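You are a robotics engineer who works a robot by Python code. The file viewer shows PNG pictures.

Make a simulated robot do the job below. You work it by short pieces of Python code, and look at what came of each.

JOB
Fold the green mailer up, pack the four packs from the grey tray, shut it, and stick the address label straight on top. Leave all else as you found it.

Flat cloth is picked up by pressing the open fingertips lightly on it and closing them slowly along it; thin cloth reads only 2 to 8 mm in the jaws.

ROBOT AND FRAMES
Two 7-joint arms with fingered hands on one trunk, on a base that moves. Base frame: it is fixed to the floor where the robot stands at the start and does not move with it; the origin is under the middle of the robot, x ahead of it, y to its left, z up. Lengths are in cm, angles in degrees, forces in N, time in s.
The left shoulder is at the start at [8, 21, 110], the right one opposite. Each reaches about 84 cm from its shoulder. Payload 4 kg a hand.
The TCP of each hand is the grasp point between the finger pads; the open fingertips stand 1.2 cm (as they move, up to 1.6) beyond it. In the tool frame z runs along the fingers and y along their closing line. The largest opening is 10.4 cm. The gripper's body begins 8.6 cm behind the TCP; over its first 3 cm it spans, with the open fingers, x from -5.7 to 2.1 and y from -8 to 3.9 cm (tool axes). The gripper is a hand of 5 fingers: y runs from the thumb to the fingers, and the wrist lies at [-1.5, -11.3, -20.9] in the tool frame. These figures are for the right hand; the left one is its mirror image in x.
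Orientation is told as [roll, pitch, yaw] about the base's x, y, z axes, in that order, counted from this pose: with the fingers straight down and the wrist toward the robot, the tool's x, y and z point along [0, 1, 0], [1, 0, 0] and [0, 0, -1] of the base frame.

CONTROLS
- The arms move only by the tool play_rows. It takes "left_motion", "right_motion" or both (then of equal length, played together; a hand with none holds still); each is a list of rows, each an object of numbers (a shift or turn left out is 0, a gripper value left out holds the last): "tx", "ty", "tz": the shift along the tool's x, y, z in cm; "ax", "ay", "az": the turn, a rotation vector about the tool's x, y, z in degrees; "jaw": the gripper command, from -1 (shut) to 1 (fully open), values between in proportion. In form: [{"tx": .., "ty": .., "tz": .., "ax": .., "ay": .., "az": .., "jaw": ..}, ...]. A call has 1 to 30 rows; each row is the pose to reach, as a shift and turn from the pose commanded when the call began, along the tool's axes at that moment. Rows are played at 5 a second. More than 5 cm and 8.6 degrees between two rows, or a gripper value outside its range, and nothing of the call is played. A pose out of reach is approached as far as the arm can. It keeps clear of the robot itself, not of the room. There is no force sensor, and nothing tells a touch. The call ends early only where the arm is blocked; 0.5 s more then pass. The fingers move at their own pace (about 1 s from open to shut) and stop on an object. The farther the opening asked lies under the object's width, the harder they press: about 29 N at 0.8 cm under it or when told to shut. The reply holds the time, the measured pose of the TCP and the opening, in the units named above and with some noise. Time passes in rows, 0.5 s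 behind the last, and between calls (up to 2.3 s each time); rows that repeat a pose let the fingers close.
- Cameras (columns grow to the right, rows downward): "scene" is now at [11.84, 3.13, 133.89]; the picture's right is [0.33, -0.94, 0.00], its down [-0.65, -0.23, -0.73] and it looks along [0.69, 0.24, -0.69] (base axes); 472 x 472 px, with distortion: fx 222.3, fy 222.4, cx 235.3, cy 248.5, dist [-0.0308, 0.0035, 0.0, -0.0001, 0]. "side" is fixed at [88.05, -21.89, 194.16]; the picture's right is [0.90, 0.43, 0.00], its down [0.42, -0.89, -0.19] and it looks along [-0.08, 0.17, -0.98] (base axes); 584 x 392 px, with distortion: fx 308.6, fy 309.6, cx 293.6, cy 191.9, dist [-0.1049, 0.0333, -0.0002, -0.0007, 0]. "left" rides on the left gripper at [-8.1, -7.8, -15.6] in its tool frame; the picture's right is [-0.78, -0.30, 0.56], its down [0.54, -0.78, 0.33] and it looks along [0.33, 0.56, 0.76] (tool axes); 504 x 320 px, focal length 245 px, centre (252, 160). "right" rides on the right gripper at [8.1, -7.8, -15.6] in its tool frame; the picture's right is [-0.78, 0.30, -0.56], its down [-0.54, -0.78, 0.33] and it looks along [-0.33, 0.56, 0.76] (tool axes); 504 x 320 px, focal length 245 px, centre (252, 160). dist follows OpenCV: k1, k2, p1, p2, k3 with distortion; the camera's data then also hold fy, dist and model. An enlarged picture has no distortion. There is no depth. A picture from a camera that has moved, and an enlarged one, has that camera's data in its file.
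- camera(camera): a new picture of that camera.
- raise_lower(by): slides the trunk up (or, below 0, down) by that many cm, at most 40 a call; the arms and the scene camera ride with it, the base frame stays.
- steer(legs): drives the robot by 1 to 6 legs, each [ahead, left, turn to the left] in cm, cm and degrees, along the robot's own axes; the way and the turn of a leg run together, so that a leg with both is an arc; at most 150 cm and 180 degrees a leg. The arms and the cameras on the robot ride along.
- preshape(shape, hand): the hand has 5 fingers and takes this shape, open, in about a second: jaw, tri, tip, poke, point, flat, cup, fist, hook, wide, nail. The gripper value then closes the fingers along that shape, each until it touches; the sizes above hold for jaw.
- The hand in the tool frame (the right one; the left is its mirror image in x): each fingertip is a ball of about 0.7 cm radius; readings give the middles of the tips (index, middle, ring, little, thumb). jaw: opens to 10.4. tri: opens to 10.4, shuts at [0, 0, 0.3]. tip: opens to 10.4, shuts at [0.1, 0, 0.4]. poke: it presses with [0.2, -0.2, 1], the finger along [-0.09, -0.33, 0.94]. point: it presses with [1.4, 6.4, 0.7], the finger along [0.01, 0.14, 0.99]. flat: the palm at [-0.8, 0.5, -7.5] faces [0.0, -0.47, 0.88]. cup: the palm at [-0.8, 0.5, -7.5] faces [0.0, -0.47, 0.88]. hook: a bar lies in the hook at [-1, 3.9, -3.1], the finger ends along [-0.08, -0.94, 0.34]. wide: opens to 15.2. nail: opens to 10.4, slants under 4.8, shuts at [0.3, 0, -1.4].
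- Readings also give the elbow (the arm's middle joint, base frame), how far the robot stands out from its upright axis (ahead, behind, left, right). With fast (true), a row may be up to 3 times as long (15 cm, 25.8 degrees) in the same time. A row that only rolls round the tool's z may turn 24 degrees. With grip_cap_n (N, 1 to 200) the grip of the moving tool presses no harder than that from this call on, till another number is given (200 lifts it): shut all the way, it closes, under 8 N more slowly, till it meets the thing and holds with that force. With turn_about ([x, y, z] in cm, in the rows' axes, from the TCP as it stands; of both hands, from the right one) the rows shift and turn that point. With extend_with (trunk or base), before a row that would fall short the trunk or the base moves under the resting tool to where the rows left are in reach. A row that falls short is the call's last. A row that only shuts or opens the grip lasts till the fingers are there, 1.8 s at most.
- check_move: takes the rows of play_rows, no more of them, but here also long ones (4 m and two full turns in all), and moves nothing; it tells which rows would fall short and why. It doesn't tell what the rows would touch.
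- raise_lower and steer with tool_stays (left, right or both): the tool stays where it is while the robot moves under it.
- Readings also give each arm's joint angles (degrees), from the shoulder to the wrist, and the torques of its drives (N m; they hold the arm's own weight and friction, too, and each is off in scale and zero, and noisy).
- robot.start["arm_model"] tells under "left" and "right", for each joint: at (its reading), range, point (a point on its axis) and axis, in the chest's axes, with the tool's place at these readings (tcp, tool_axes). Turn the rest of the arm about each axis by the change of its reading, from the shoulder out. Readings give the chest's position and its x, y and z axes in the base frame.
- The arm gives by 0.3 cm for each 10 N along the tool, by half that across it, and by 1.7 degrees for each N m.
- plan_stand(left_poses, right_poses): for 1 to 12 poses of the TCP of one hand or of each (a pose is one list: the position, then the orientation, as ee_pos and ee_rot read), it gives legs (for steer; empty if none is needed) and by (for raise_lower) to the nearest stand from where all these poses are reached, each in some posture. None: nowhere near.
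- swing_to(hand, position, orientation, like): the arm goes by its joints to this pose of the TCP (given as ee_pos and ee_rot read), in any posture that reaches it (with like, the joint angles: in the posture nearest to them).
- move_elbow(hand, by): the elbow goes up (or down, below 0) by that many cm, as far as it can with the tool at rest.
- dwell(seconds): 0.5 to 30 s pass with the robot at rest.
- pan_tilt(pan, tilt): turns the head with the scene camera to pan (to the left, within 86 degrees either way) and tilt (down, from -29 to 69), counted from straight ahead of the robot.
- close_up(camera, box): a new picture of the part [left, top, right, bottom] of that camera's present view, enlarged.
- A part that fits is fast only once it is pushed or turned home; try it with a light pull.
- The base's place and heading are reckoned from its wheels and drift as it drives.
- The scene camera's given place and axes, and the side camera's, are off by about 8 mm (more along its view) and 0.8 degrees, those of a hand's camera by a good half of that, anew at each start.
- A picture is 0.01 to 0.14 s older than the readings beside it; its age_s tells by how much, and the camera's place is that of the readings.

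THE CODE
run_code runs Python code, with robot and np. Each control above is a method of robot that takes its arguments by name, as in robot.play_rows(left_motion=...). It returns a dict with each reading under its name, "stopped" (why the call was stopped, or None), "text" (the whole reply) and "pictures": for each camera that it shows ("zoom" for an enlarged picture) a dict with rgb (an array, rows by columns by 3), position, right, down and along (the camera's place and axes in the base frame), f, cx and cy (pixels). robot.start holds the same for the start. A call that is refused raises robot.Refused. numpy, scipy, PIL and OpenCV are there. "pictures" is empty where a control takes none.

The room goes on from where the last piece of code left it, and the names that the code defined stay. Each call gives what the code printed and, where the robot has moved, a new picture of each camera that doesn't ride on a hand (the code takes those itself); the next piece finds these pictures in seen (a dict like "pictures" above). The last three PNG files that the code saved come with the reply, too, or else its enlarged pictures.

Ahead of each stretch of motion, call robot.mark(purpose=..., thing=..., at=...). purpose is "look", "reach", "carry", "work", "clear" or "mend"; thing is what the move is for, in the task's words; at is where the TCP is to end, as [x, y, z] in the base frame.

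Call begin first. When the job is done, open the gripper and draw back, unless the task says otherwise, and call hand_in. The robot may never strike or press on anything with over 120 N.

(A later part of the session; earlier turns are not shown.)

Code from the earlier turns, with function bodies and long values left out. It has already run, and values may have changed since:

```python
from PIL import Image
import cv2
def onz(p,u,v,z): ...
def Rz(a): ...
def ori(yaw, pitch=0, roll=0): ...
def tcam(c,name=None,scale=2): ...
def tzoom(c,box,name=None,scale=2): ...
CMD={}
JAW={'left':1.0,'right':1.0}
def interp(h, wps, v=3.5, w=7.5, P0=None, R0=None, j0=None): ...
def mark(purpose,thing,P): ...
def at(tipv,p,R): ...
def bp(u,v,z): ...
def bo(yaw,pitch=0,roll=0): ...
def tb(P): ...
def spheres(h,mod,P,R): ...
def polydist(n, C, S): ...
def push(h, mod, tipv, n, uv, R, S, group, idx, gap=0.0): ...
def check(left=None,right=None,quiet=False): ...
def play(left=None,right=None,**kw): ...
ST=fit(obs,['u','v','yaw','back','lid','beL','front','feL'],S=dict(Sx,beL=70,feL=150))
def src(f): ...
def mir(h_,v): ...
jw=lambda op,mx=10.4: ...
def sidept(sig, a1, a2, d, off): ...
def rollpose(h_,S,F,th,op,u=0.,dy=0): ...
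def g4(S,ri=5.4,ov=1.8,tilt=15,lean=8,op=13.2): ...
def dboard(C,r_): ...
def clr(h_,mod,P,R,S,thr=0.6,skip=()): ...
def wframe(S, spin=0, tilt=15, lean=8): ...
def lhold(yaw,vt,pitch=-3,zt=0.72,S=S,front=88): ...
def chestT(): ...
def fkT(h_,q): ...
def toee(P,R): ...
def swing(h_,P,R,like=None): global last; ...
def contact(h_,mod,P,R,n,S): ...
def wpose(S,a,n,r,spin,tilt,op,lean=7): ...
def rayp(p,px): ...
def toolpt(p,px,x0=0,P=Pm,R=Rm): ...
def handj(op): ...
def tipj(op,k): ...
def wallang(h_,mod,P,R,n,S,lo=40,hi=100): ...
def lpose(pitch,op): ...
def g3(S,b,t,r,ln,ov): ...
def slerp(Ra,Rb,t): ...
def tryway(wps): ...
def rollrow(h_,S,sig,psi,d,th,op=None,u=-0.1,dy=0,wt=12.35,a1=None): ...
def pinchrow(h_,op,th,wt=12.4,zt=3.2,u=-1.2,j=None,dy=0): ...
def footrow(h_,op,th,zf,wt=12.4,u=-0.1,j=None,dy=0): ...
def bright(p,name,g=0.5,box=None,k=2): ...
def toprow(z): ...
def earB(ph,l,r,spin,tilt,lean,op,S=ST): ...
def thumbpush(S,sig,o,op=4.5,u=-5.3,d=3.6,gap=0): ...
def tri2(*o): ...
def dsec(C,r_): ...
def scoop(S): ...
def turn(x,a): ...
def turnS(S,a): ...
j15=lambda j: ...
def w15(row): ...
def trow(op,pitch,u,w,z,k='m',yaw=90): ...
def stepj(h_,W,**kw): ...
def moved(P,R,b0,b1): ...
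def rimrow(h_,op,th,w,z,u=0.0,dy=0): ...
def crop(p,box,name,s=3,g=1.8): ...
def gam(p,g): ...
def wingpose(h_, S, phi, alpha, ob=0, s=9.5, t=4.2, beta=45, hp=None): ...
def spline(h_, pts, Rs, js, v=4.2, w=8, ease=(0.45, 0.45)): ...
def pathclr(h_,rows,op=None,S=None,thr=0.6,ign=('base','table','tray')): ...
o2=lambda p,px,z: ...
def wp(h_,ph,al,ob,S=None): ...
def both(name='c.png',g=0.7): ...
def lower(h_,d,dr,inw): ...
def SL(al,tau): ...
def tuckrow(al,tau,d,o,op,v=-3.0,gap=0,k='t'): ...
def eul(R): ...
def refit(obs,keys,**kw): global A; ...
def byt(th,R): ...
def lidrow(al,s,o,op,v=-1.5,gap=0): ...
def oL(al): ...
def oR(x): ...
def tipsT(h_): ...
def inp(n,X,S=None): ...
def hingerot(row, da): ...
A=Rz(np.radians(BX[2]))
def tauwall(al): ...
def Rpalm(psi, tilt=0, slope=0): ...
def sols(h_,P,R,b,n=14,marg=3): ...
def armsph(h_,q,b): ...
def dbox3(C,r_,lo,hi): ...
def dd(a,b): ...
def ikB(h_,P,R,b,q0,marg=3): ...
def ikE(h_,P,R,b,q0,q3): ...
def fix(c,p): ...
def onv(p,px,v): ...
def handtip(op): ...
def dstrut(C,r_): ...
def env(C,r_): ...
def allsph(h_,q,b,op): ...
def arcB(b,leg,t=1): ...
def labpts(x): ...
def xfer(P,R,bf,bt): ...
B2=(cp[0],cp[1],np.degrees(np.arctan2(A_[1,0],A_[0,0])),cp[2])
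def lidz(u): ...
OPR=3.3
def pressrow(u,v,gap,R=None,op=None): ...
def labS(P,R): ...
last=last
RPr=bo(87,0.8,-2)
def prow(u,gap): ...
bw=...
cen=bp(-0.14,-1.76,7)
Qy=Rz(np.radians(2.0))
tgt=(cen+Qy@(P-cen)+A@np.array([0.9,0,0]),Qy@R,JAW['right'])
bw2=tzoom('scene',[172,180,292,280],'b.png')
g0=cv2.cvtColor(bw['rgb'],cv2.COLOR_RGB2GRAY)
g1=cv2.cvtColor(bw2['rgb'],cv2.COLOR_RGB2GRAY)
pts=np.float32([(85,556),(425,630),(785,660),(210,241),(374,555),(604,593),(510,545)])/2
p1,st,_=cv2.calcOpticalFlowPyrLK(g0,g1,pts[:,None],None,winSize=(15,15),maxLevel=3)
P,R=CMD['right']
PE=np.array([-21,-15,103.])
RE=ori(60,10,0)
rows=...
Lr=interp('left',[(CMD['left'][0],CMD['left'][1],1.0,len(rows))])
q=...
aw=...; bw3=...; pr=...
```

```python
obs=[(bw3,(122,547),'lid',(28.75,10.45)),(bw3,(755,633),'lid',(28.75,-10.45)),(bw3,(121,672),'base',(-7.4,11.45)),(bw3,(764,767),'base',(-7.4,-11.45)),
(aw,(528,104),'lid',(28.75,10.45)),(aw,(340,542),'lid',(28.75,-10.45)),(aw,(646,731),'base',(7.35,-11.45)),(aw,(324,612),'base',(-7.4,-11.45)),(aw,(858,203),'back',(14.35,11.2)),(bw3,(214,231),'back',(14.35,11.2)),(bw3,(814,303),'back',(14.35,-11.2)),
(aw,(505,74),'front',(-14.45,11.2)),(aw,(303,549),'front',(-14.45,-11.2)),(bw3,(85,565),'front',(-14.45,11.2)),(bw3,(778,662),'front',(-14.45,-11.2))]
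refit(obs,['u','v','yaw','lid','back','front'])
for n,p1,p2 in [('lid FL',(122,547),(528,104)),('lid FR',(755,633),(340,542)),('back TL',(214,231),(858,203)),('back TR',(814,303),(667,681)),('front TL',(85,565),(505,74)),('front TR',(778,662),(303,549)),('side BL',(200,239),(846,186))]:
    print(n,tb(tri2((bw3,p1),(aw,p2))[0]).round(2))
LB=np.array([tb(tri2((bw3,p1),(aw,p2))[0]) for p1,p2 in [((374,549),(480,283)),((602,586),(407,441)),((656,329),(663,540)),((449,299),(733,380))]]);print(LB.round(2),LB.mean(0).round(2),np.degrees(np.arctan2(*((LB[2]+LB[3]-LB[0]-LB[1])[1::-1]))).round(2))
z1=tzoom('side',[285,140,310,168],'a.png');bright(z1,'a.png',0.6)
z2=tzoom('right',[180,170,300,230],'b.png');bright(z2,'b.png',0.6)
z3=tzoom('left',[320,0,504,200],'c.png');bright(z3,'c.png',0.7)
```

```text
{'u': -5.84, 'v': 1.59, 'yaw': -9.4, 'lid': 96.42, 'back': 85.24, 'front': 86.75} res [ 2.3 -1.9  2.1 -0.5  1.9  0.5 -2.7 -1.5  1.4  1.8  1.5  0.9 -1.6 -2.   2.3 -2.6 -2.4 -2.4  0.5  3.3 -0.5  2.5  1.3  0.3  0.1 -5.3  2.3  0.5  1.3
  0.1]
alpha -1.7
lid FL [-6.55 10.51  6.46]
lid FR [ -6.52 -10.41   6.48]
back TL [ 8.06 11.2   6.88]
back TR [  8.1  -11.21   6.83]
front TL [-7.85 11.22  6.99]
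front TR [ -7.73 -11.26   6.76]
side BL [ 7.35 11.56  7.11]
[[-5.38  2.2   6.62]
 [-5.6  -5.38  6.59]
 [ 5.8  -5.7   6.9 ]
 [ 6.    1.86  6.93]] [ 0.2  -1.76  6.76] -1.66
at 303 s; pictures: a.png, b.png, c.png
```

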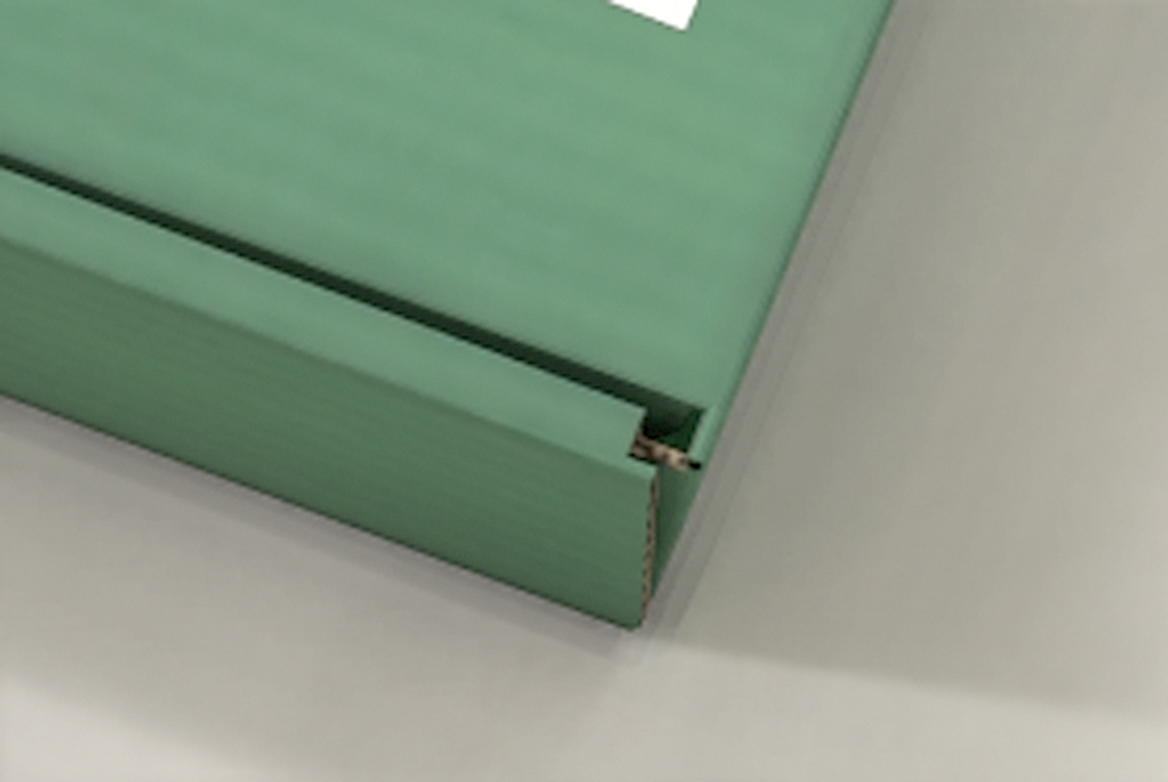

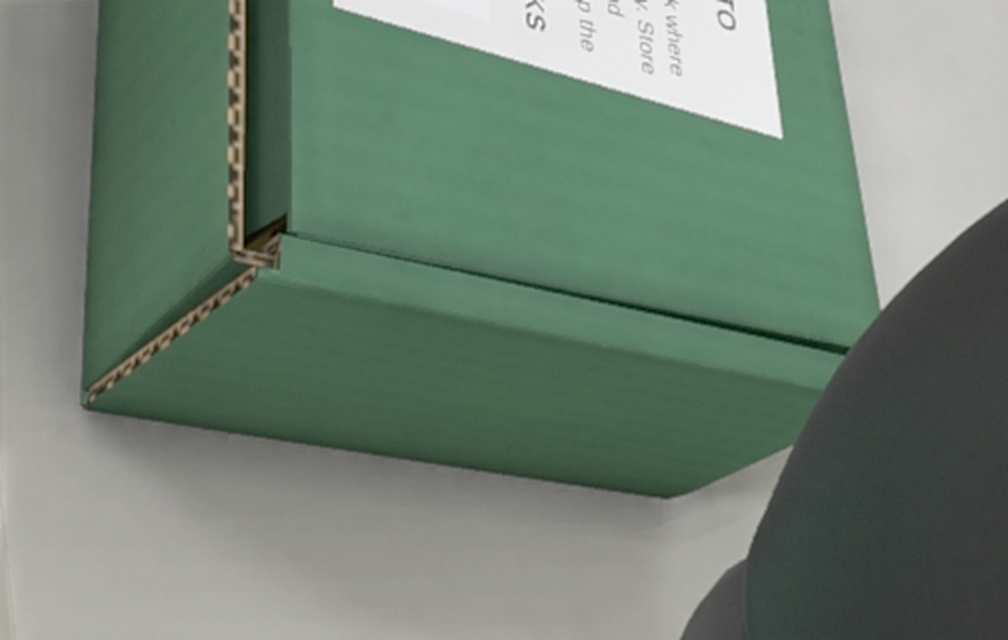

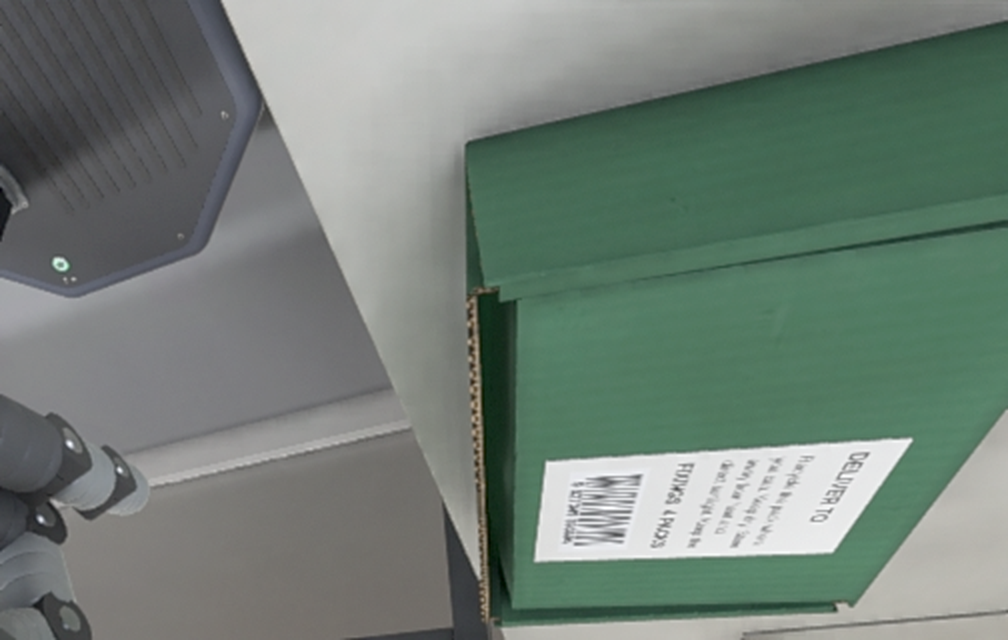

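```python
ST['tuck']=81
VS=2.5;OPR=8
RB=bo(87,-3,3)
PBk=push('right',handj(OPR),tipj(OPR,'i'),'back',(7.35+5.5,VS+4.7),RB,ST,['back'],np.arange(26,94),0)
C,r_=spheres('right',handj(OPR),PBk,RB);d=polydist('back',C,ST)[0]-r_;print('right',tb(PBk).round(2),[(int(i),round(float(d[i]),2)) for i in np.argsort(d)[:7]])
RF=A@Rpalm(-58,18,0);mod=handtip(0.3)
PF=at(np.array([0,-0.2,0.33]),bp(-8.65,VS+1.0,5.3),RF)
C,r_=spheres('left',mod,PF,RF);d=polydist('front',C,ST)[0]-r_;print('left',tb(PF).round(2),[(int(i),round(float(d[i]),2)) for i in np.argsort(d)[:7]])
PF=PF+A[:,0]*(d.min()-0.12)
ua=A[:,0];up=np.array([0,0,1.])
Rr_=spline('right',[CMD['right'][0],bp(1,-6,15.5),PBk+ua*1.3+up*4.5,PBk+ua*0.8+up*0.5,PBk],[CMD['right'][1],slerp(CMD['right'][1],RB,.7),RB,RB,RB],[1,jw(9,15.2),jw(OPR,15.2),jw(OPR,15.2),jw(OPR,15.2)],v=4.2,ease=(0.5,0.3))
n=len(Rr_)
Lr=spline('left',[CMD['left'][0],PF-ua*3.5+A[:,1]*3.5+up*3.5,PF-ua*1.2+up*0.3,PF],[CMD['left'][1],slerp(CMD['left'][1],RF,.8),RF,RF],[1,jw(2),jw(0.3),jw(0.3)],v=2.2,ease=(0.5,0.5))
print(n,len(Lr))
ql=np.array(last['left_joint angles']);qr=np.array(last['right_joint angles'])
for i in range(max(n,len(Lr))):
    l=Lr[min(i,len(Lr)-1)];r=Rr_[min(i,n-1)]
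    ql,e1=ikE('left',l[0],l[1],B2,ql,-70);qr,e2=ikE('right',r[0],r[1],B2,qr,max(qr[2]-2,-58))
    SLs=allsph('left',ql,B2,(l[2]+1)*5.2);SRs=allsph('right',qr,B2,(r[2]+1)*7.6);eL,eR=env(*SLs),env(*SRs)
    print(i,'L',tb(l[0]).round(1),round(e1,2),eL['box'],eL['table'],'R',tb(r[0]).round(1),round(e2,2),eR['box'],eR['board'],'hh',dd(SLs,SRs))
print(ql.round(),qr.round(),check(left=Lr,right=Rr_))
```

```text
right [9.14 2.48 5.88] [(35, 0.11), (36, 0.12), (91, 0.16), (37, 0.18), (92, 0.19), (90, 0.22), (93, 0.23)]
left [-8.85  3.82  5.21] [(93, 0.03), (92, 0.15), (91, 0.28), (90, 0.48), (38, 0.49), (37, 0.68), (89, 0.79)]
11 10
0 L [-15.3  12.6  17.6] 0.0 10.0 12.4 R [-10.9 -17.5  21.9] 0.0 16.2 28.4 hh 20.8
1 L [-15.   11.8  15.7] 0.0 8.7 11.0 R [ -8.3 -14.9  20.5] 0.0 14.0 26.5 hh 18.5
2 L [-14.5  10.9  13.9] 0.0 7.4 9.7 R [ -5.7 -12.3  19.1] 0.0 11.9 24.5 hh 16.6
3 L [-13.9   9.9  12.2] 0.0 6.3 8.5 R [-3.1 -9.8 17.7] 0.0 9.8 22.9 hh 15.2
4 L [-13.3   8.8  10.7] 0.0 5.2 7.4 R [-0.4 -7.3 16.3] 0.0 7.8 21.6 hh 14.6
5 L [-12.7   7.7   9.2] 0.0 4.3 6.3 R [ 2.4 -4.7 14.9] 0.0 6.5 19.5 hh 14.9
6 L [-12.    6.4   7.8] 0.0 3.2 5.1 R [ 5.9 -1.6 13.7] 0.0 5.2 17.7 hh 16.5
7 L [-11.1   4.7   6.4] 0.0 2.0 3.8 R [ 9.   1.1 12.4] 0.0 3.9 17.0 hh 18.6
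8 L [-10.1   3.8   5.5] 0.0 1.0 2.7 R [10.4  2.5 10.5] 0.0 2.6 16.8 hh 19.0
9 L [-8.9  3.8  5.2] 0.0 -0.1 2.4 R [10.   2.5  6.6] 0.0 0.9 15.9 hh 17.2
10 L [-8.9  3.8  5.2] 0.0 -0.1 2.4 R [9.1 2.5 5.9] 0.0 0.1 16.0 hh 16.3
[  56.   31.  -70.  116. -125.   93.  -29.] [  6.  74. -58.  44.  82. -77. -46.] True
at 303 s; pictures: scene, side
```

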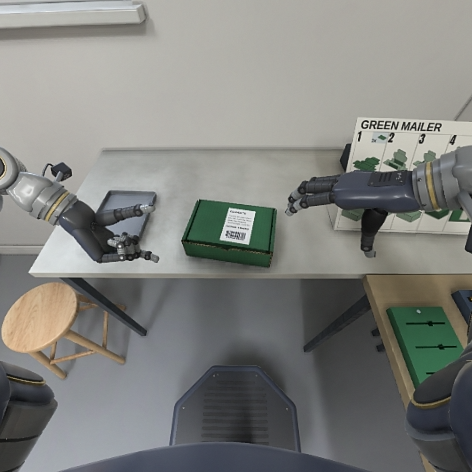

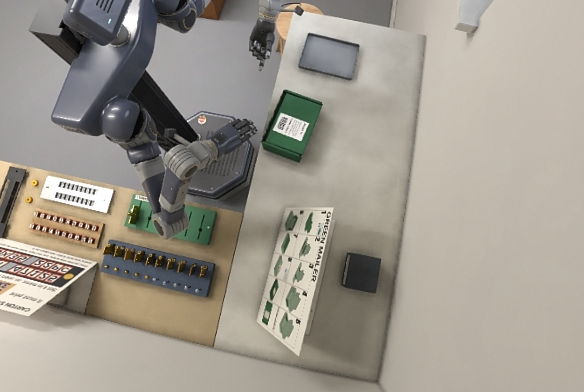

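```python
Rr2=[(p+ua*0.3*min(1,(i+1)/6),R,j) for i,(p,R,j) in enumerate(Rr_)];Lr2=[(p+ua*0.1,R,j) for p,R,j in Lr]
Lr2=[Lr2[0]]*0+Lr2+[(Lr2[-1][0]+ua*0.2,RF,Lr2[-1][2])]
Lr2+=[(Lr2[9][0]+ua*x,RF,Lr2[-1][2]) for x in (0.8,1.45)]
Rr2+=[(Rr2[-1][0]-ua*x,RB,Rr2[-1][2]) for x in (0.15,0.3)]
mark('mend','back wall of the mailer (set it upright again)',Rr2[-1][0])
play(left=Lr2,right=Rr2)
print(np.array([tb(x) for x in tipsT('right')[[0,4]]]).round(2),np.array([tb(x) for x in tipsT('left')[[0,4]]]).round(2))
aw=tzoom('side',[255,82,330,168],'a.png');bw4=tzoom('scene',[172,180,292,280],'b.png');pr=tcam('right');pl=tcam('left');both()
```

```text
left pos [-12.81   6.56  85.74] err [-0.3  -0.01  0.23] rerr [-0.04  0.09 -0.29] w 0.01 
   q [  58.7   63.5  -92.7  114.1 -107.    64.2  -14.7] tq [ 0.66  8.79  6.41  1.24 -0.89 -1.52  0.18]
right pos [ 3.51  2.52 86.41] err [-0.07 -0.03  0.23] rerr [-0.12 -0.08 -0.2 ] w 8.17 
   q [  6.2  73.5 -57.   45.5  80.8 -77.7 -45.7] tq [-1.03 13.84  3.19  4.67  1.17 -0.62 -0.02]
[[ 8.77  7.17  5.51]
 [ 8.83 -2.32  6.12]] [[-7.54  3.73  4.47]
 [-7.52  3.17  6.1 ]]
at 307 s; pictures: scene, side, a.png, b.png, c.png
```

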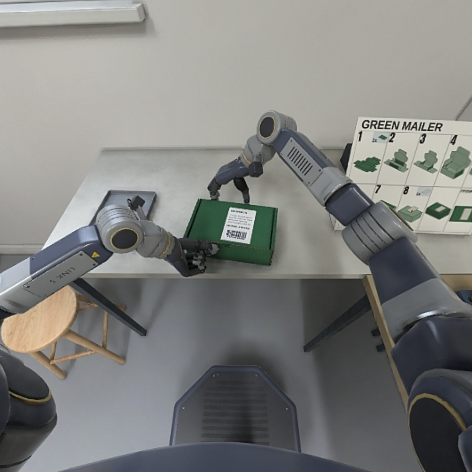

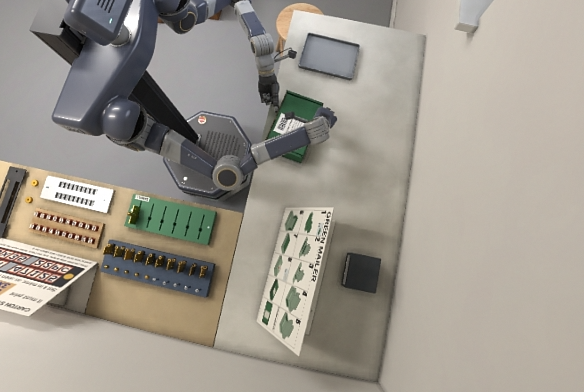

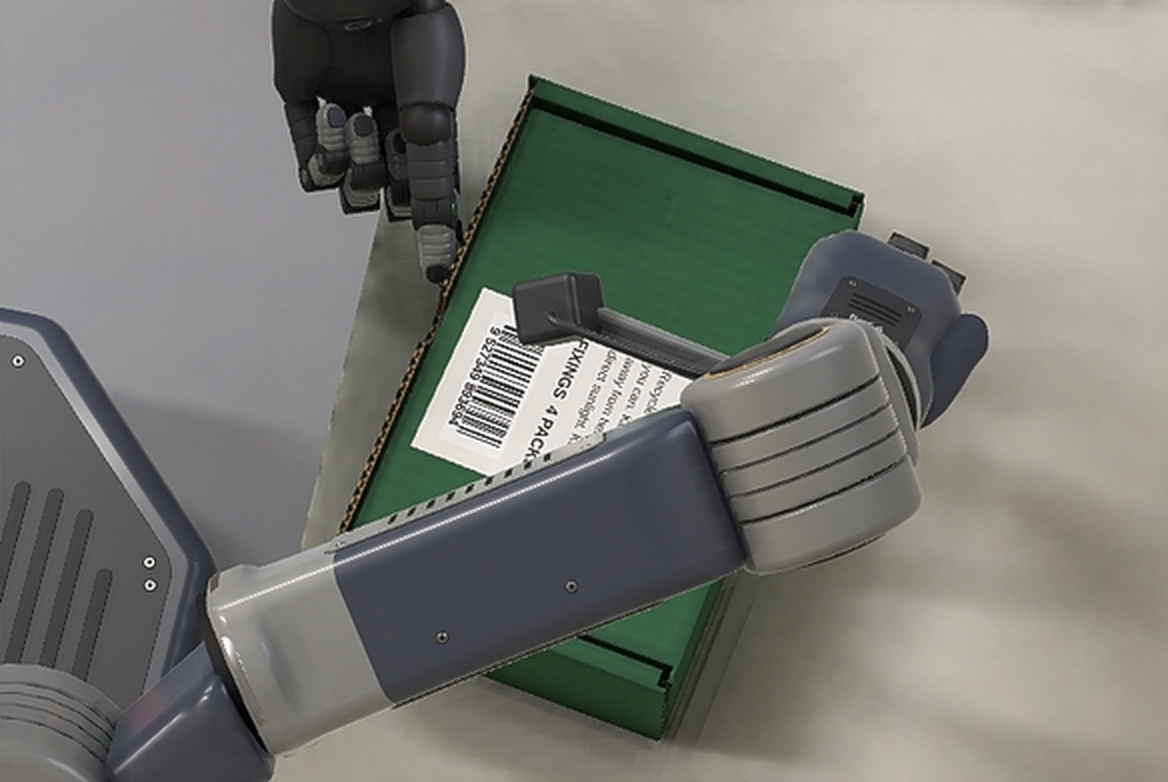

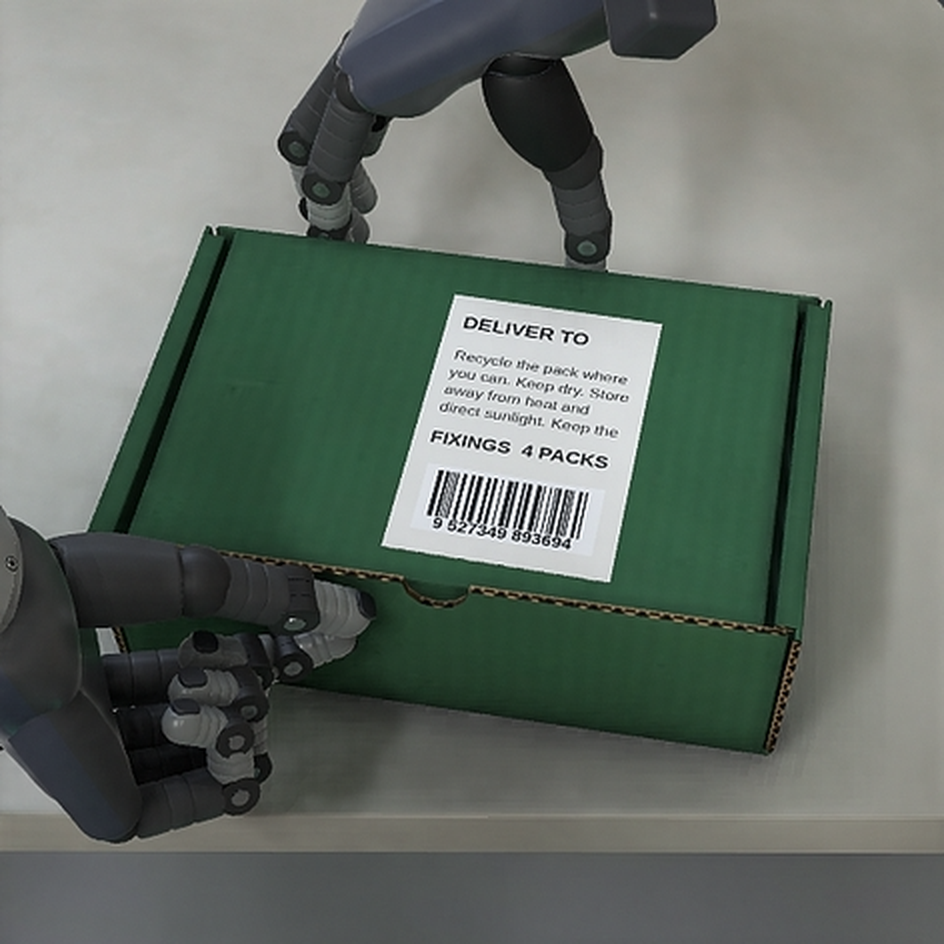

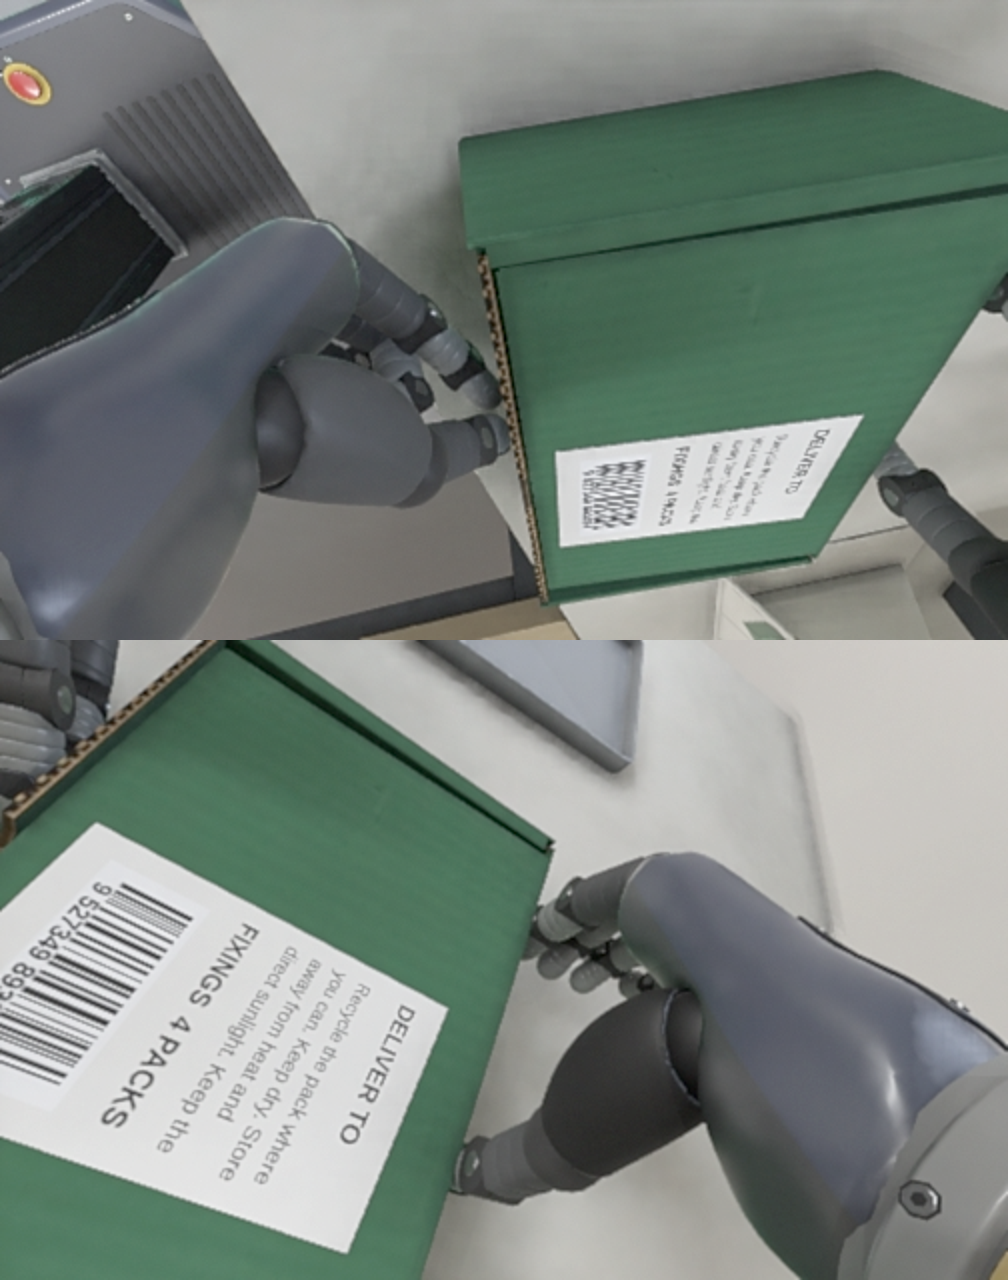

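```python
P,R=CMD['right'];Pl,Rl=CMD['left']
PE=np.array([-19,-14,103.]);RE=ori(62,8,0)
Rr_=spline('right',[P,P+ua*1.3+up*0.6,P+ua*1.0+up*6,bp(1,-7,17.5),PE],[R,R,R,slerp(R,RE,.4),RE],[JAW['right']]*3+[jw(11,15.2),1.0],v=4.2,ease=(0.25,0.45))
PK=np.array([-21,17,98.]);RK=Rpalm(-75,12,8)
Lr=spline('left',[Pl,Pl-ua*3+up*0.8,Pl-ua*5.5+A[:,1]*3+up*5,PK],[Rl,Rl,slerp(Rl,RK,.4),RK],[JAW['left'],JAW['left'],jw(3),1.0],v=2.4,ease=(0.4,0.45))
n=len(Rr_);ql=np.array(last['left_joint angles']);qr=np.array(last['right_joint angles'])
for i in range(max(n,len(Lr))):
    l=Lr[min(i,len(Lr)-1)];r=Rr_[min(i,n-1)]
    ql,e1=ikE('left',l[0],l[1],B2,ql,-85);qr,e2=ikE('right',r[0],r[1],B2,qr,min(qr[2]+2,-40))
    SLs=allsph('left',ql,B2,(l[2]+1)*5.2);SRs=allsph('right',qr,B2,(r[2]+1)*7.6);eL,eR=env(*SLs),env(*SRs)
    print(i,'L',eL['box'],eL['table'],'R',eR['box'],eR['board'],eR['sec'],'hh',dd(SLs,SRs))
if check(left=Lr,right=Rr_):
    mark('clear','labelled mailer',PE)
    play(left=Lr,right=Rr_)
    aw=tzoom('side',[255,82,330,168],'a.png');bw3=tzoom('scene',[172,180,292,280],'b.png');pr=tcam('right');pl=tcam('left');both()
```

```text
0 L -0.5 2.6 R 1.2 15.8 18.1 hh 17.0
1 L 1.4 3.3 R 2.2 16.8 19.7 hh 19.1
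2 L 2.6 4.7 R 4.6 17.5 19.9 hh 19.6
3 L 3.9 6.3 R 6.1 17.8 17.1 hh 18.2
4 L 5.0 7.7 R 7.5 18.8 13.7 hh 16.5
5 L 6.3 8.8 R 8.9 20.6 11.1 hh 15.8
6 L 7.6 9.9 R 10.8 22.0 9.6 hh 16.2
7 L 9.0 10.9 R 12.6 23.4 8.7 hh 17.3
8 L 10.4 12.0 R 14.5 25.6 8.5 hh 19.0
9 L 11.1 12.5 R 16.3 27.4 9.0 hh 20.5
10 L 11.1 12.5 R 17.2 28.4 9.4 hh 21.1
left pos [-21.13  16.89  98.08] err [-0.13 -0.11  0.08] rerr [ 0.06  0.04 -0.19] w 9.77 
   q [ 82.6  74.1 -71.5 119.8 -66.   86.6 -33.2] tq [-0.09  7.73  4.01  0.13  0.46 -0.61 -0.05]
right pos [-19.33 -13.88 102.91] err [-0.33  0.12 -0.09] rerr [ 0.26 -0.36  0.07] w 15.14 
   q [ 54.3  67.  -40.1 118.2  95.6 -98.5  -5.9] tq [ 0.    9.14  3.35 -0.28  0.25  0.96 -0.09]
at 314 s; pictures: scene, side, a.png, b.png, c.png
```

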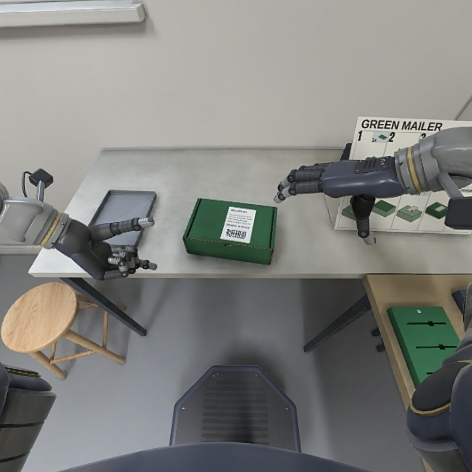

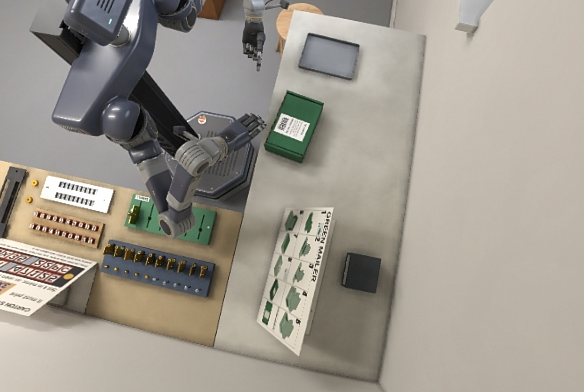

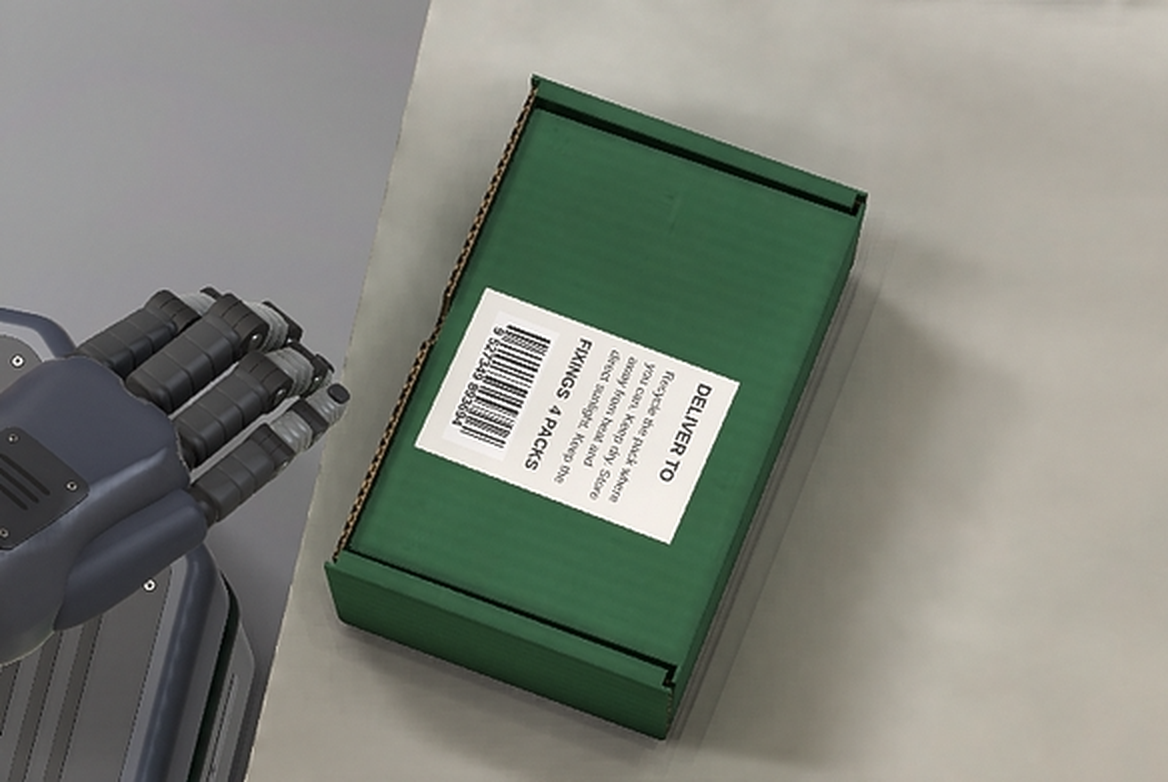

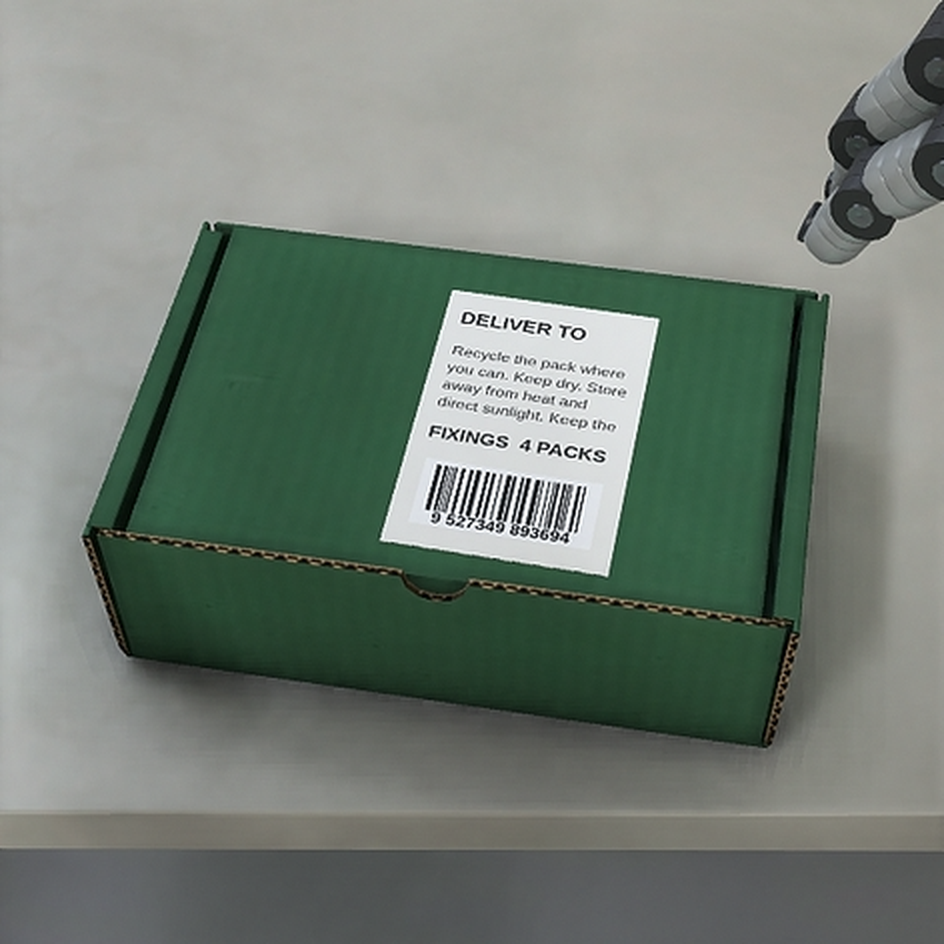

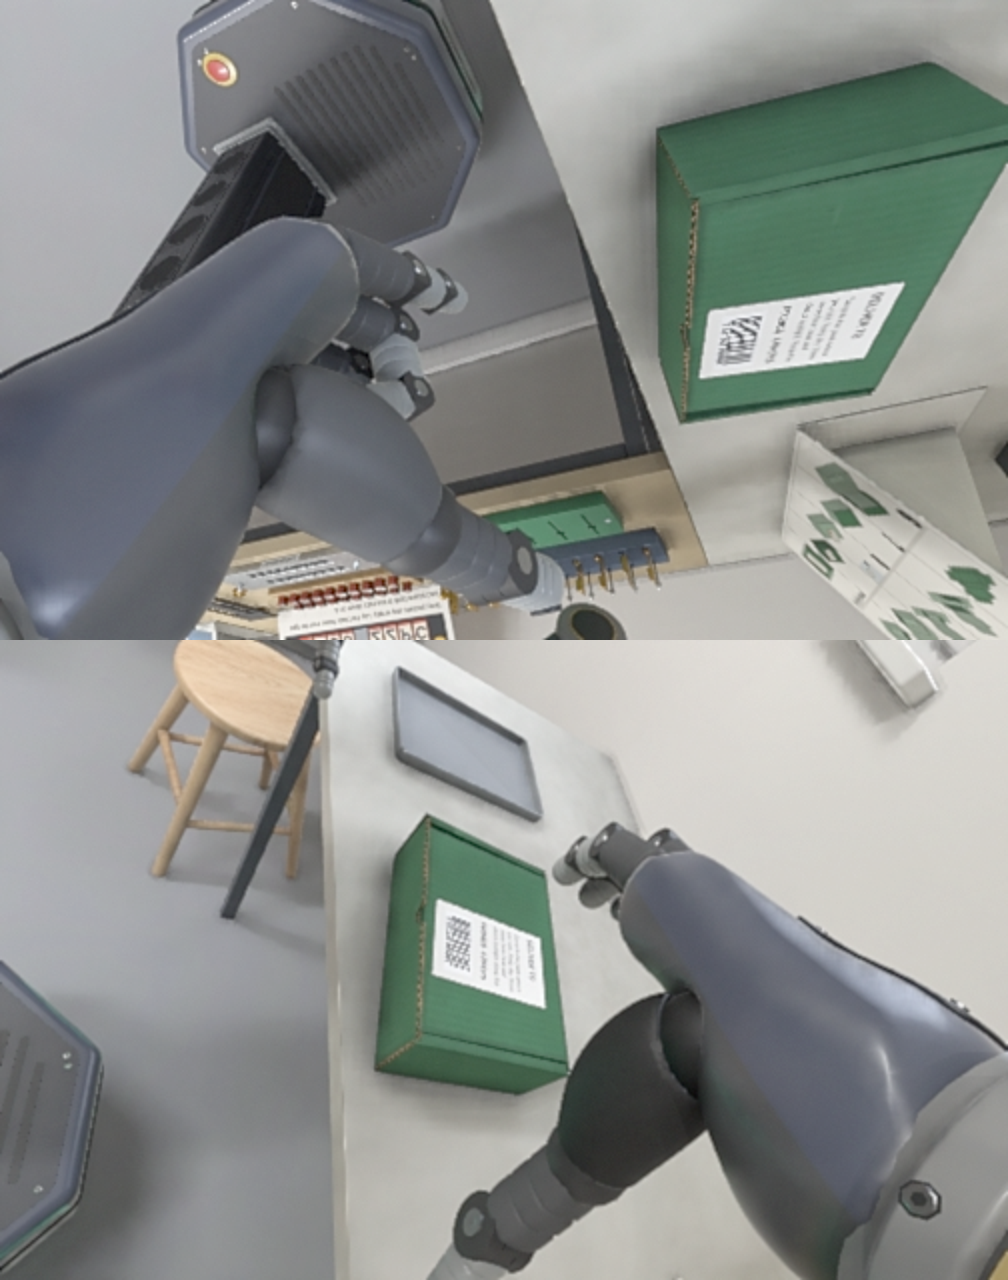

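```python
obs=[(bw3,(131,655),'base',(-7.4,11.45)),(bw3,(768,746),'base',(-7.4,-11.45)),
(aw,(541,110),'lid',(28.75,10.45)),(aw,(352,548),'lid',(28.75,-10.45)),(aw,(665,739),'base',(7.35,-11.45)),(aw,(342,622),'base',(-7.4,-11.45)),(aw,(865,206),'back',(14.35,11.2)),(bw3,(218,223),'back',(14.35,11.2)),(bw3,(816,293),'back',(14.35,-11.2)),
(aw,(535,87),'front',(-14.45,11.2)),(aw,(335,560),'front',(-14.45,-11.2)),(bw3,(97,530),'front',(-14.45,11.2)),(bw3,(792,624),'front',(-14.45,-11.2))]
refit(obs,['u','v','yaw','lid','back','front'])
LB=np.array([tb(tri2((bw3,p1),(aw,p2))[0]) for p1,p2 in [((380,540),(487,288)),((608,576),(414,446)),((659,319),(670,544)),((452,290),(740,382))]]);print(LB.round(2),LB.mean(0).round(2),np.degrees(np.arctan2(*((LB[2]+LB[3]-LB[0]-LB[1])[1::-1]))).round(2))
print('nearest corner to table edge',(bp(-7.55,-11.6,0)[0]+16.9).round(1))
s_now=tcam('side')['rgb'];s_0=robot.start['pictures']['side']['rgb']
im=Image.new('RGB',(1168,1568));im.paste(Image.fromarray(s_0).resize((1168,784),Image.LANCZOS),(0,0));im.paste(Image.fromarray(s_now).resize((1168,784),Image.LANCZOS),(0,784));im.save('a.png')
z3=tzoom('left',[320,20,504,220],'c.png');bright(z3,'c.png',0.7)
z2=tzoom('right',[175,80,300,235],'b.png');bright(z2,'b.png',0.6)
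```

```text
{'u': -5.1, 'v': 1.37, 'yaw': -9.13, 'lid': 93.51, 'back': 87.4, 'front': 91.57} res [ 0.6 -1.  -0.1 -2.8 -2.9 -0.3  0.3  0.7 -3.3 -1.9  0.6 -3.2  0.3 -0.6  0.8 -0.5  1.1 -2.  -1.1  0.3 -1.1 -1.4  5.5  1.  -4.  -1.6]
alpha -0.9
[[-5.81  2.23  6.55]
 [-6.05 -5.37  6.56]
 [ 5.34 -5.68  6.91]
 [ 5.53  1.91  6.94]] [-0.25 -1.73  6.74] -1.59
nearest corner to table edge 2.5
at 319 s; pictures: a.png, c.png, b.png
```

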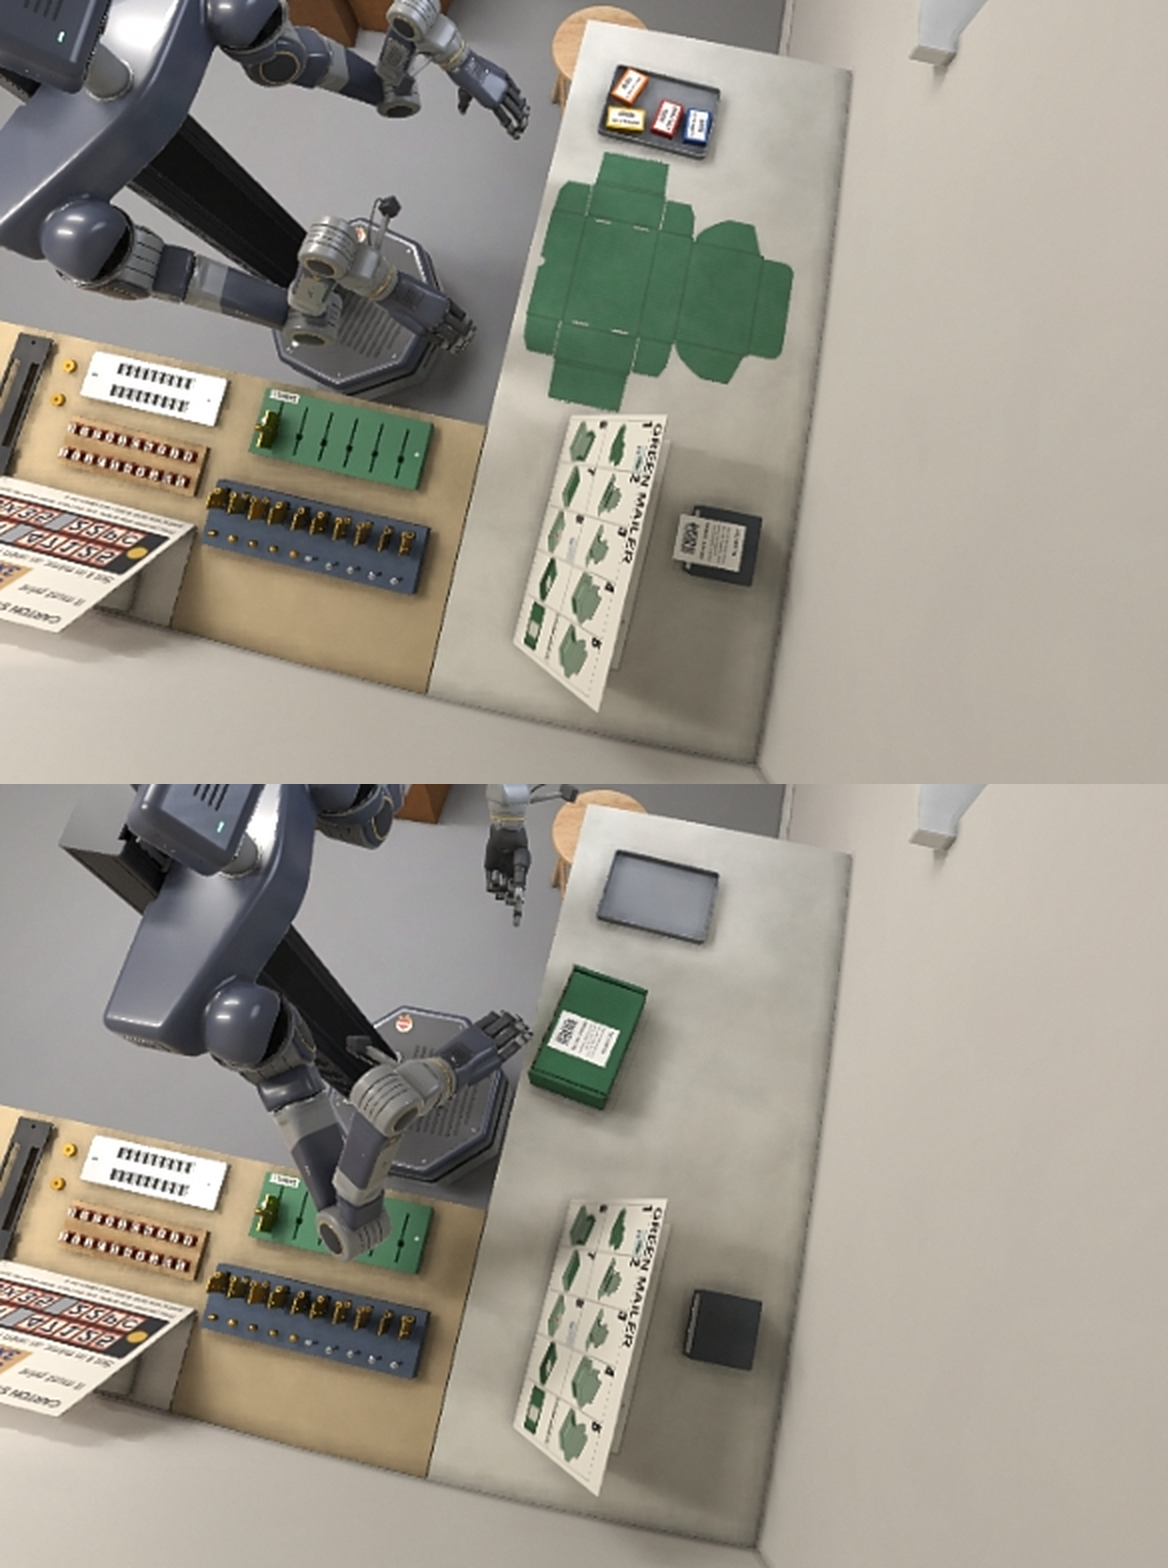

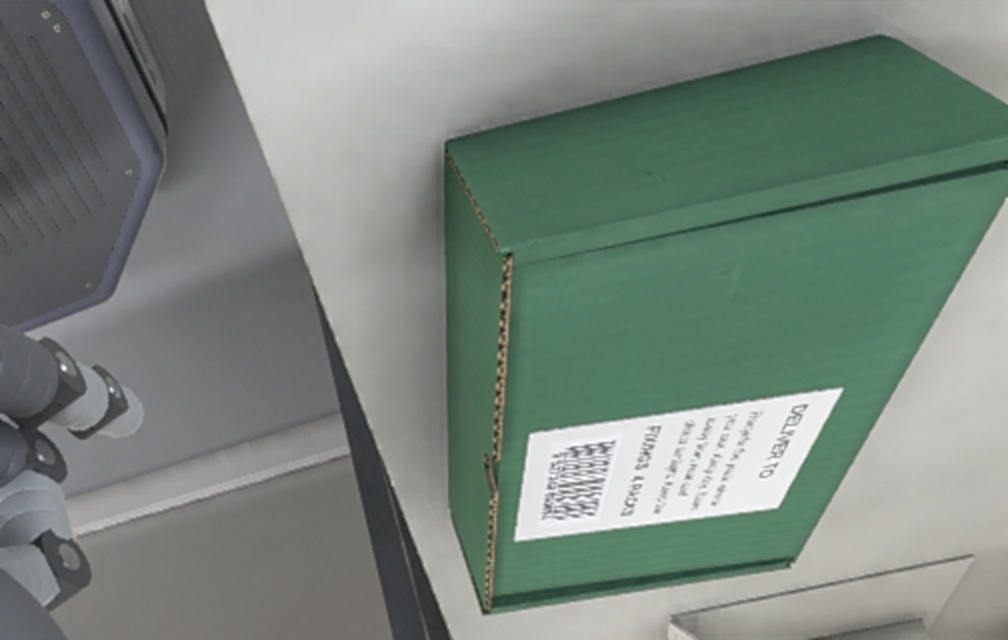

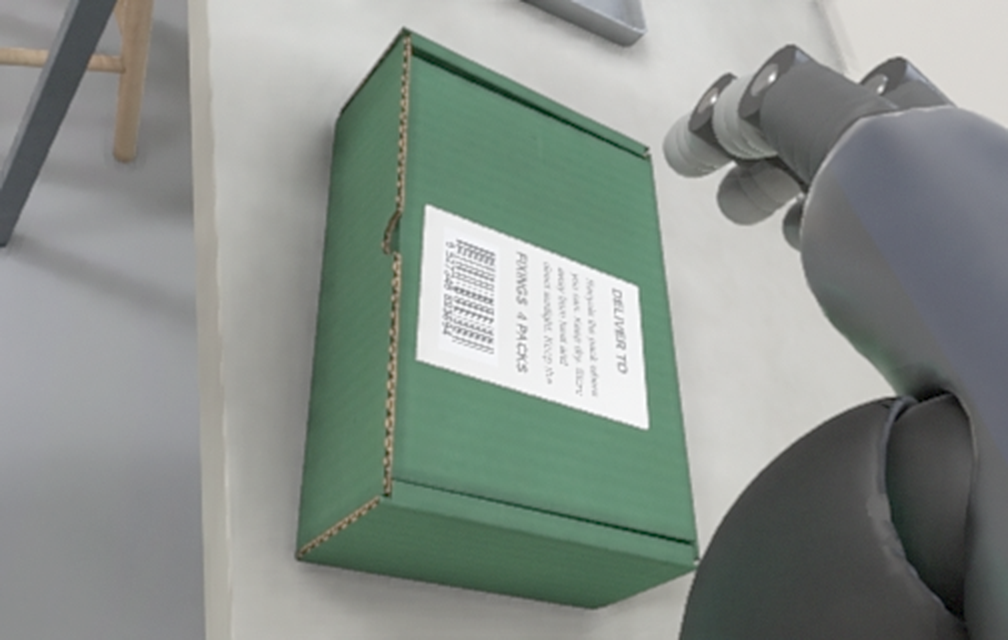

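Request:
hand_in()

```text
Handed in.
```

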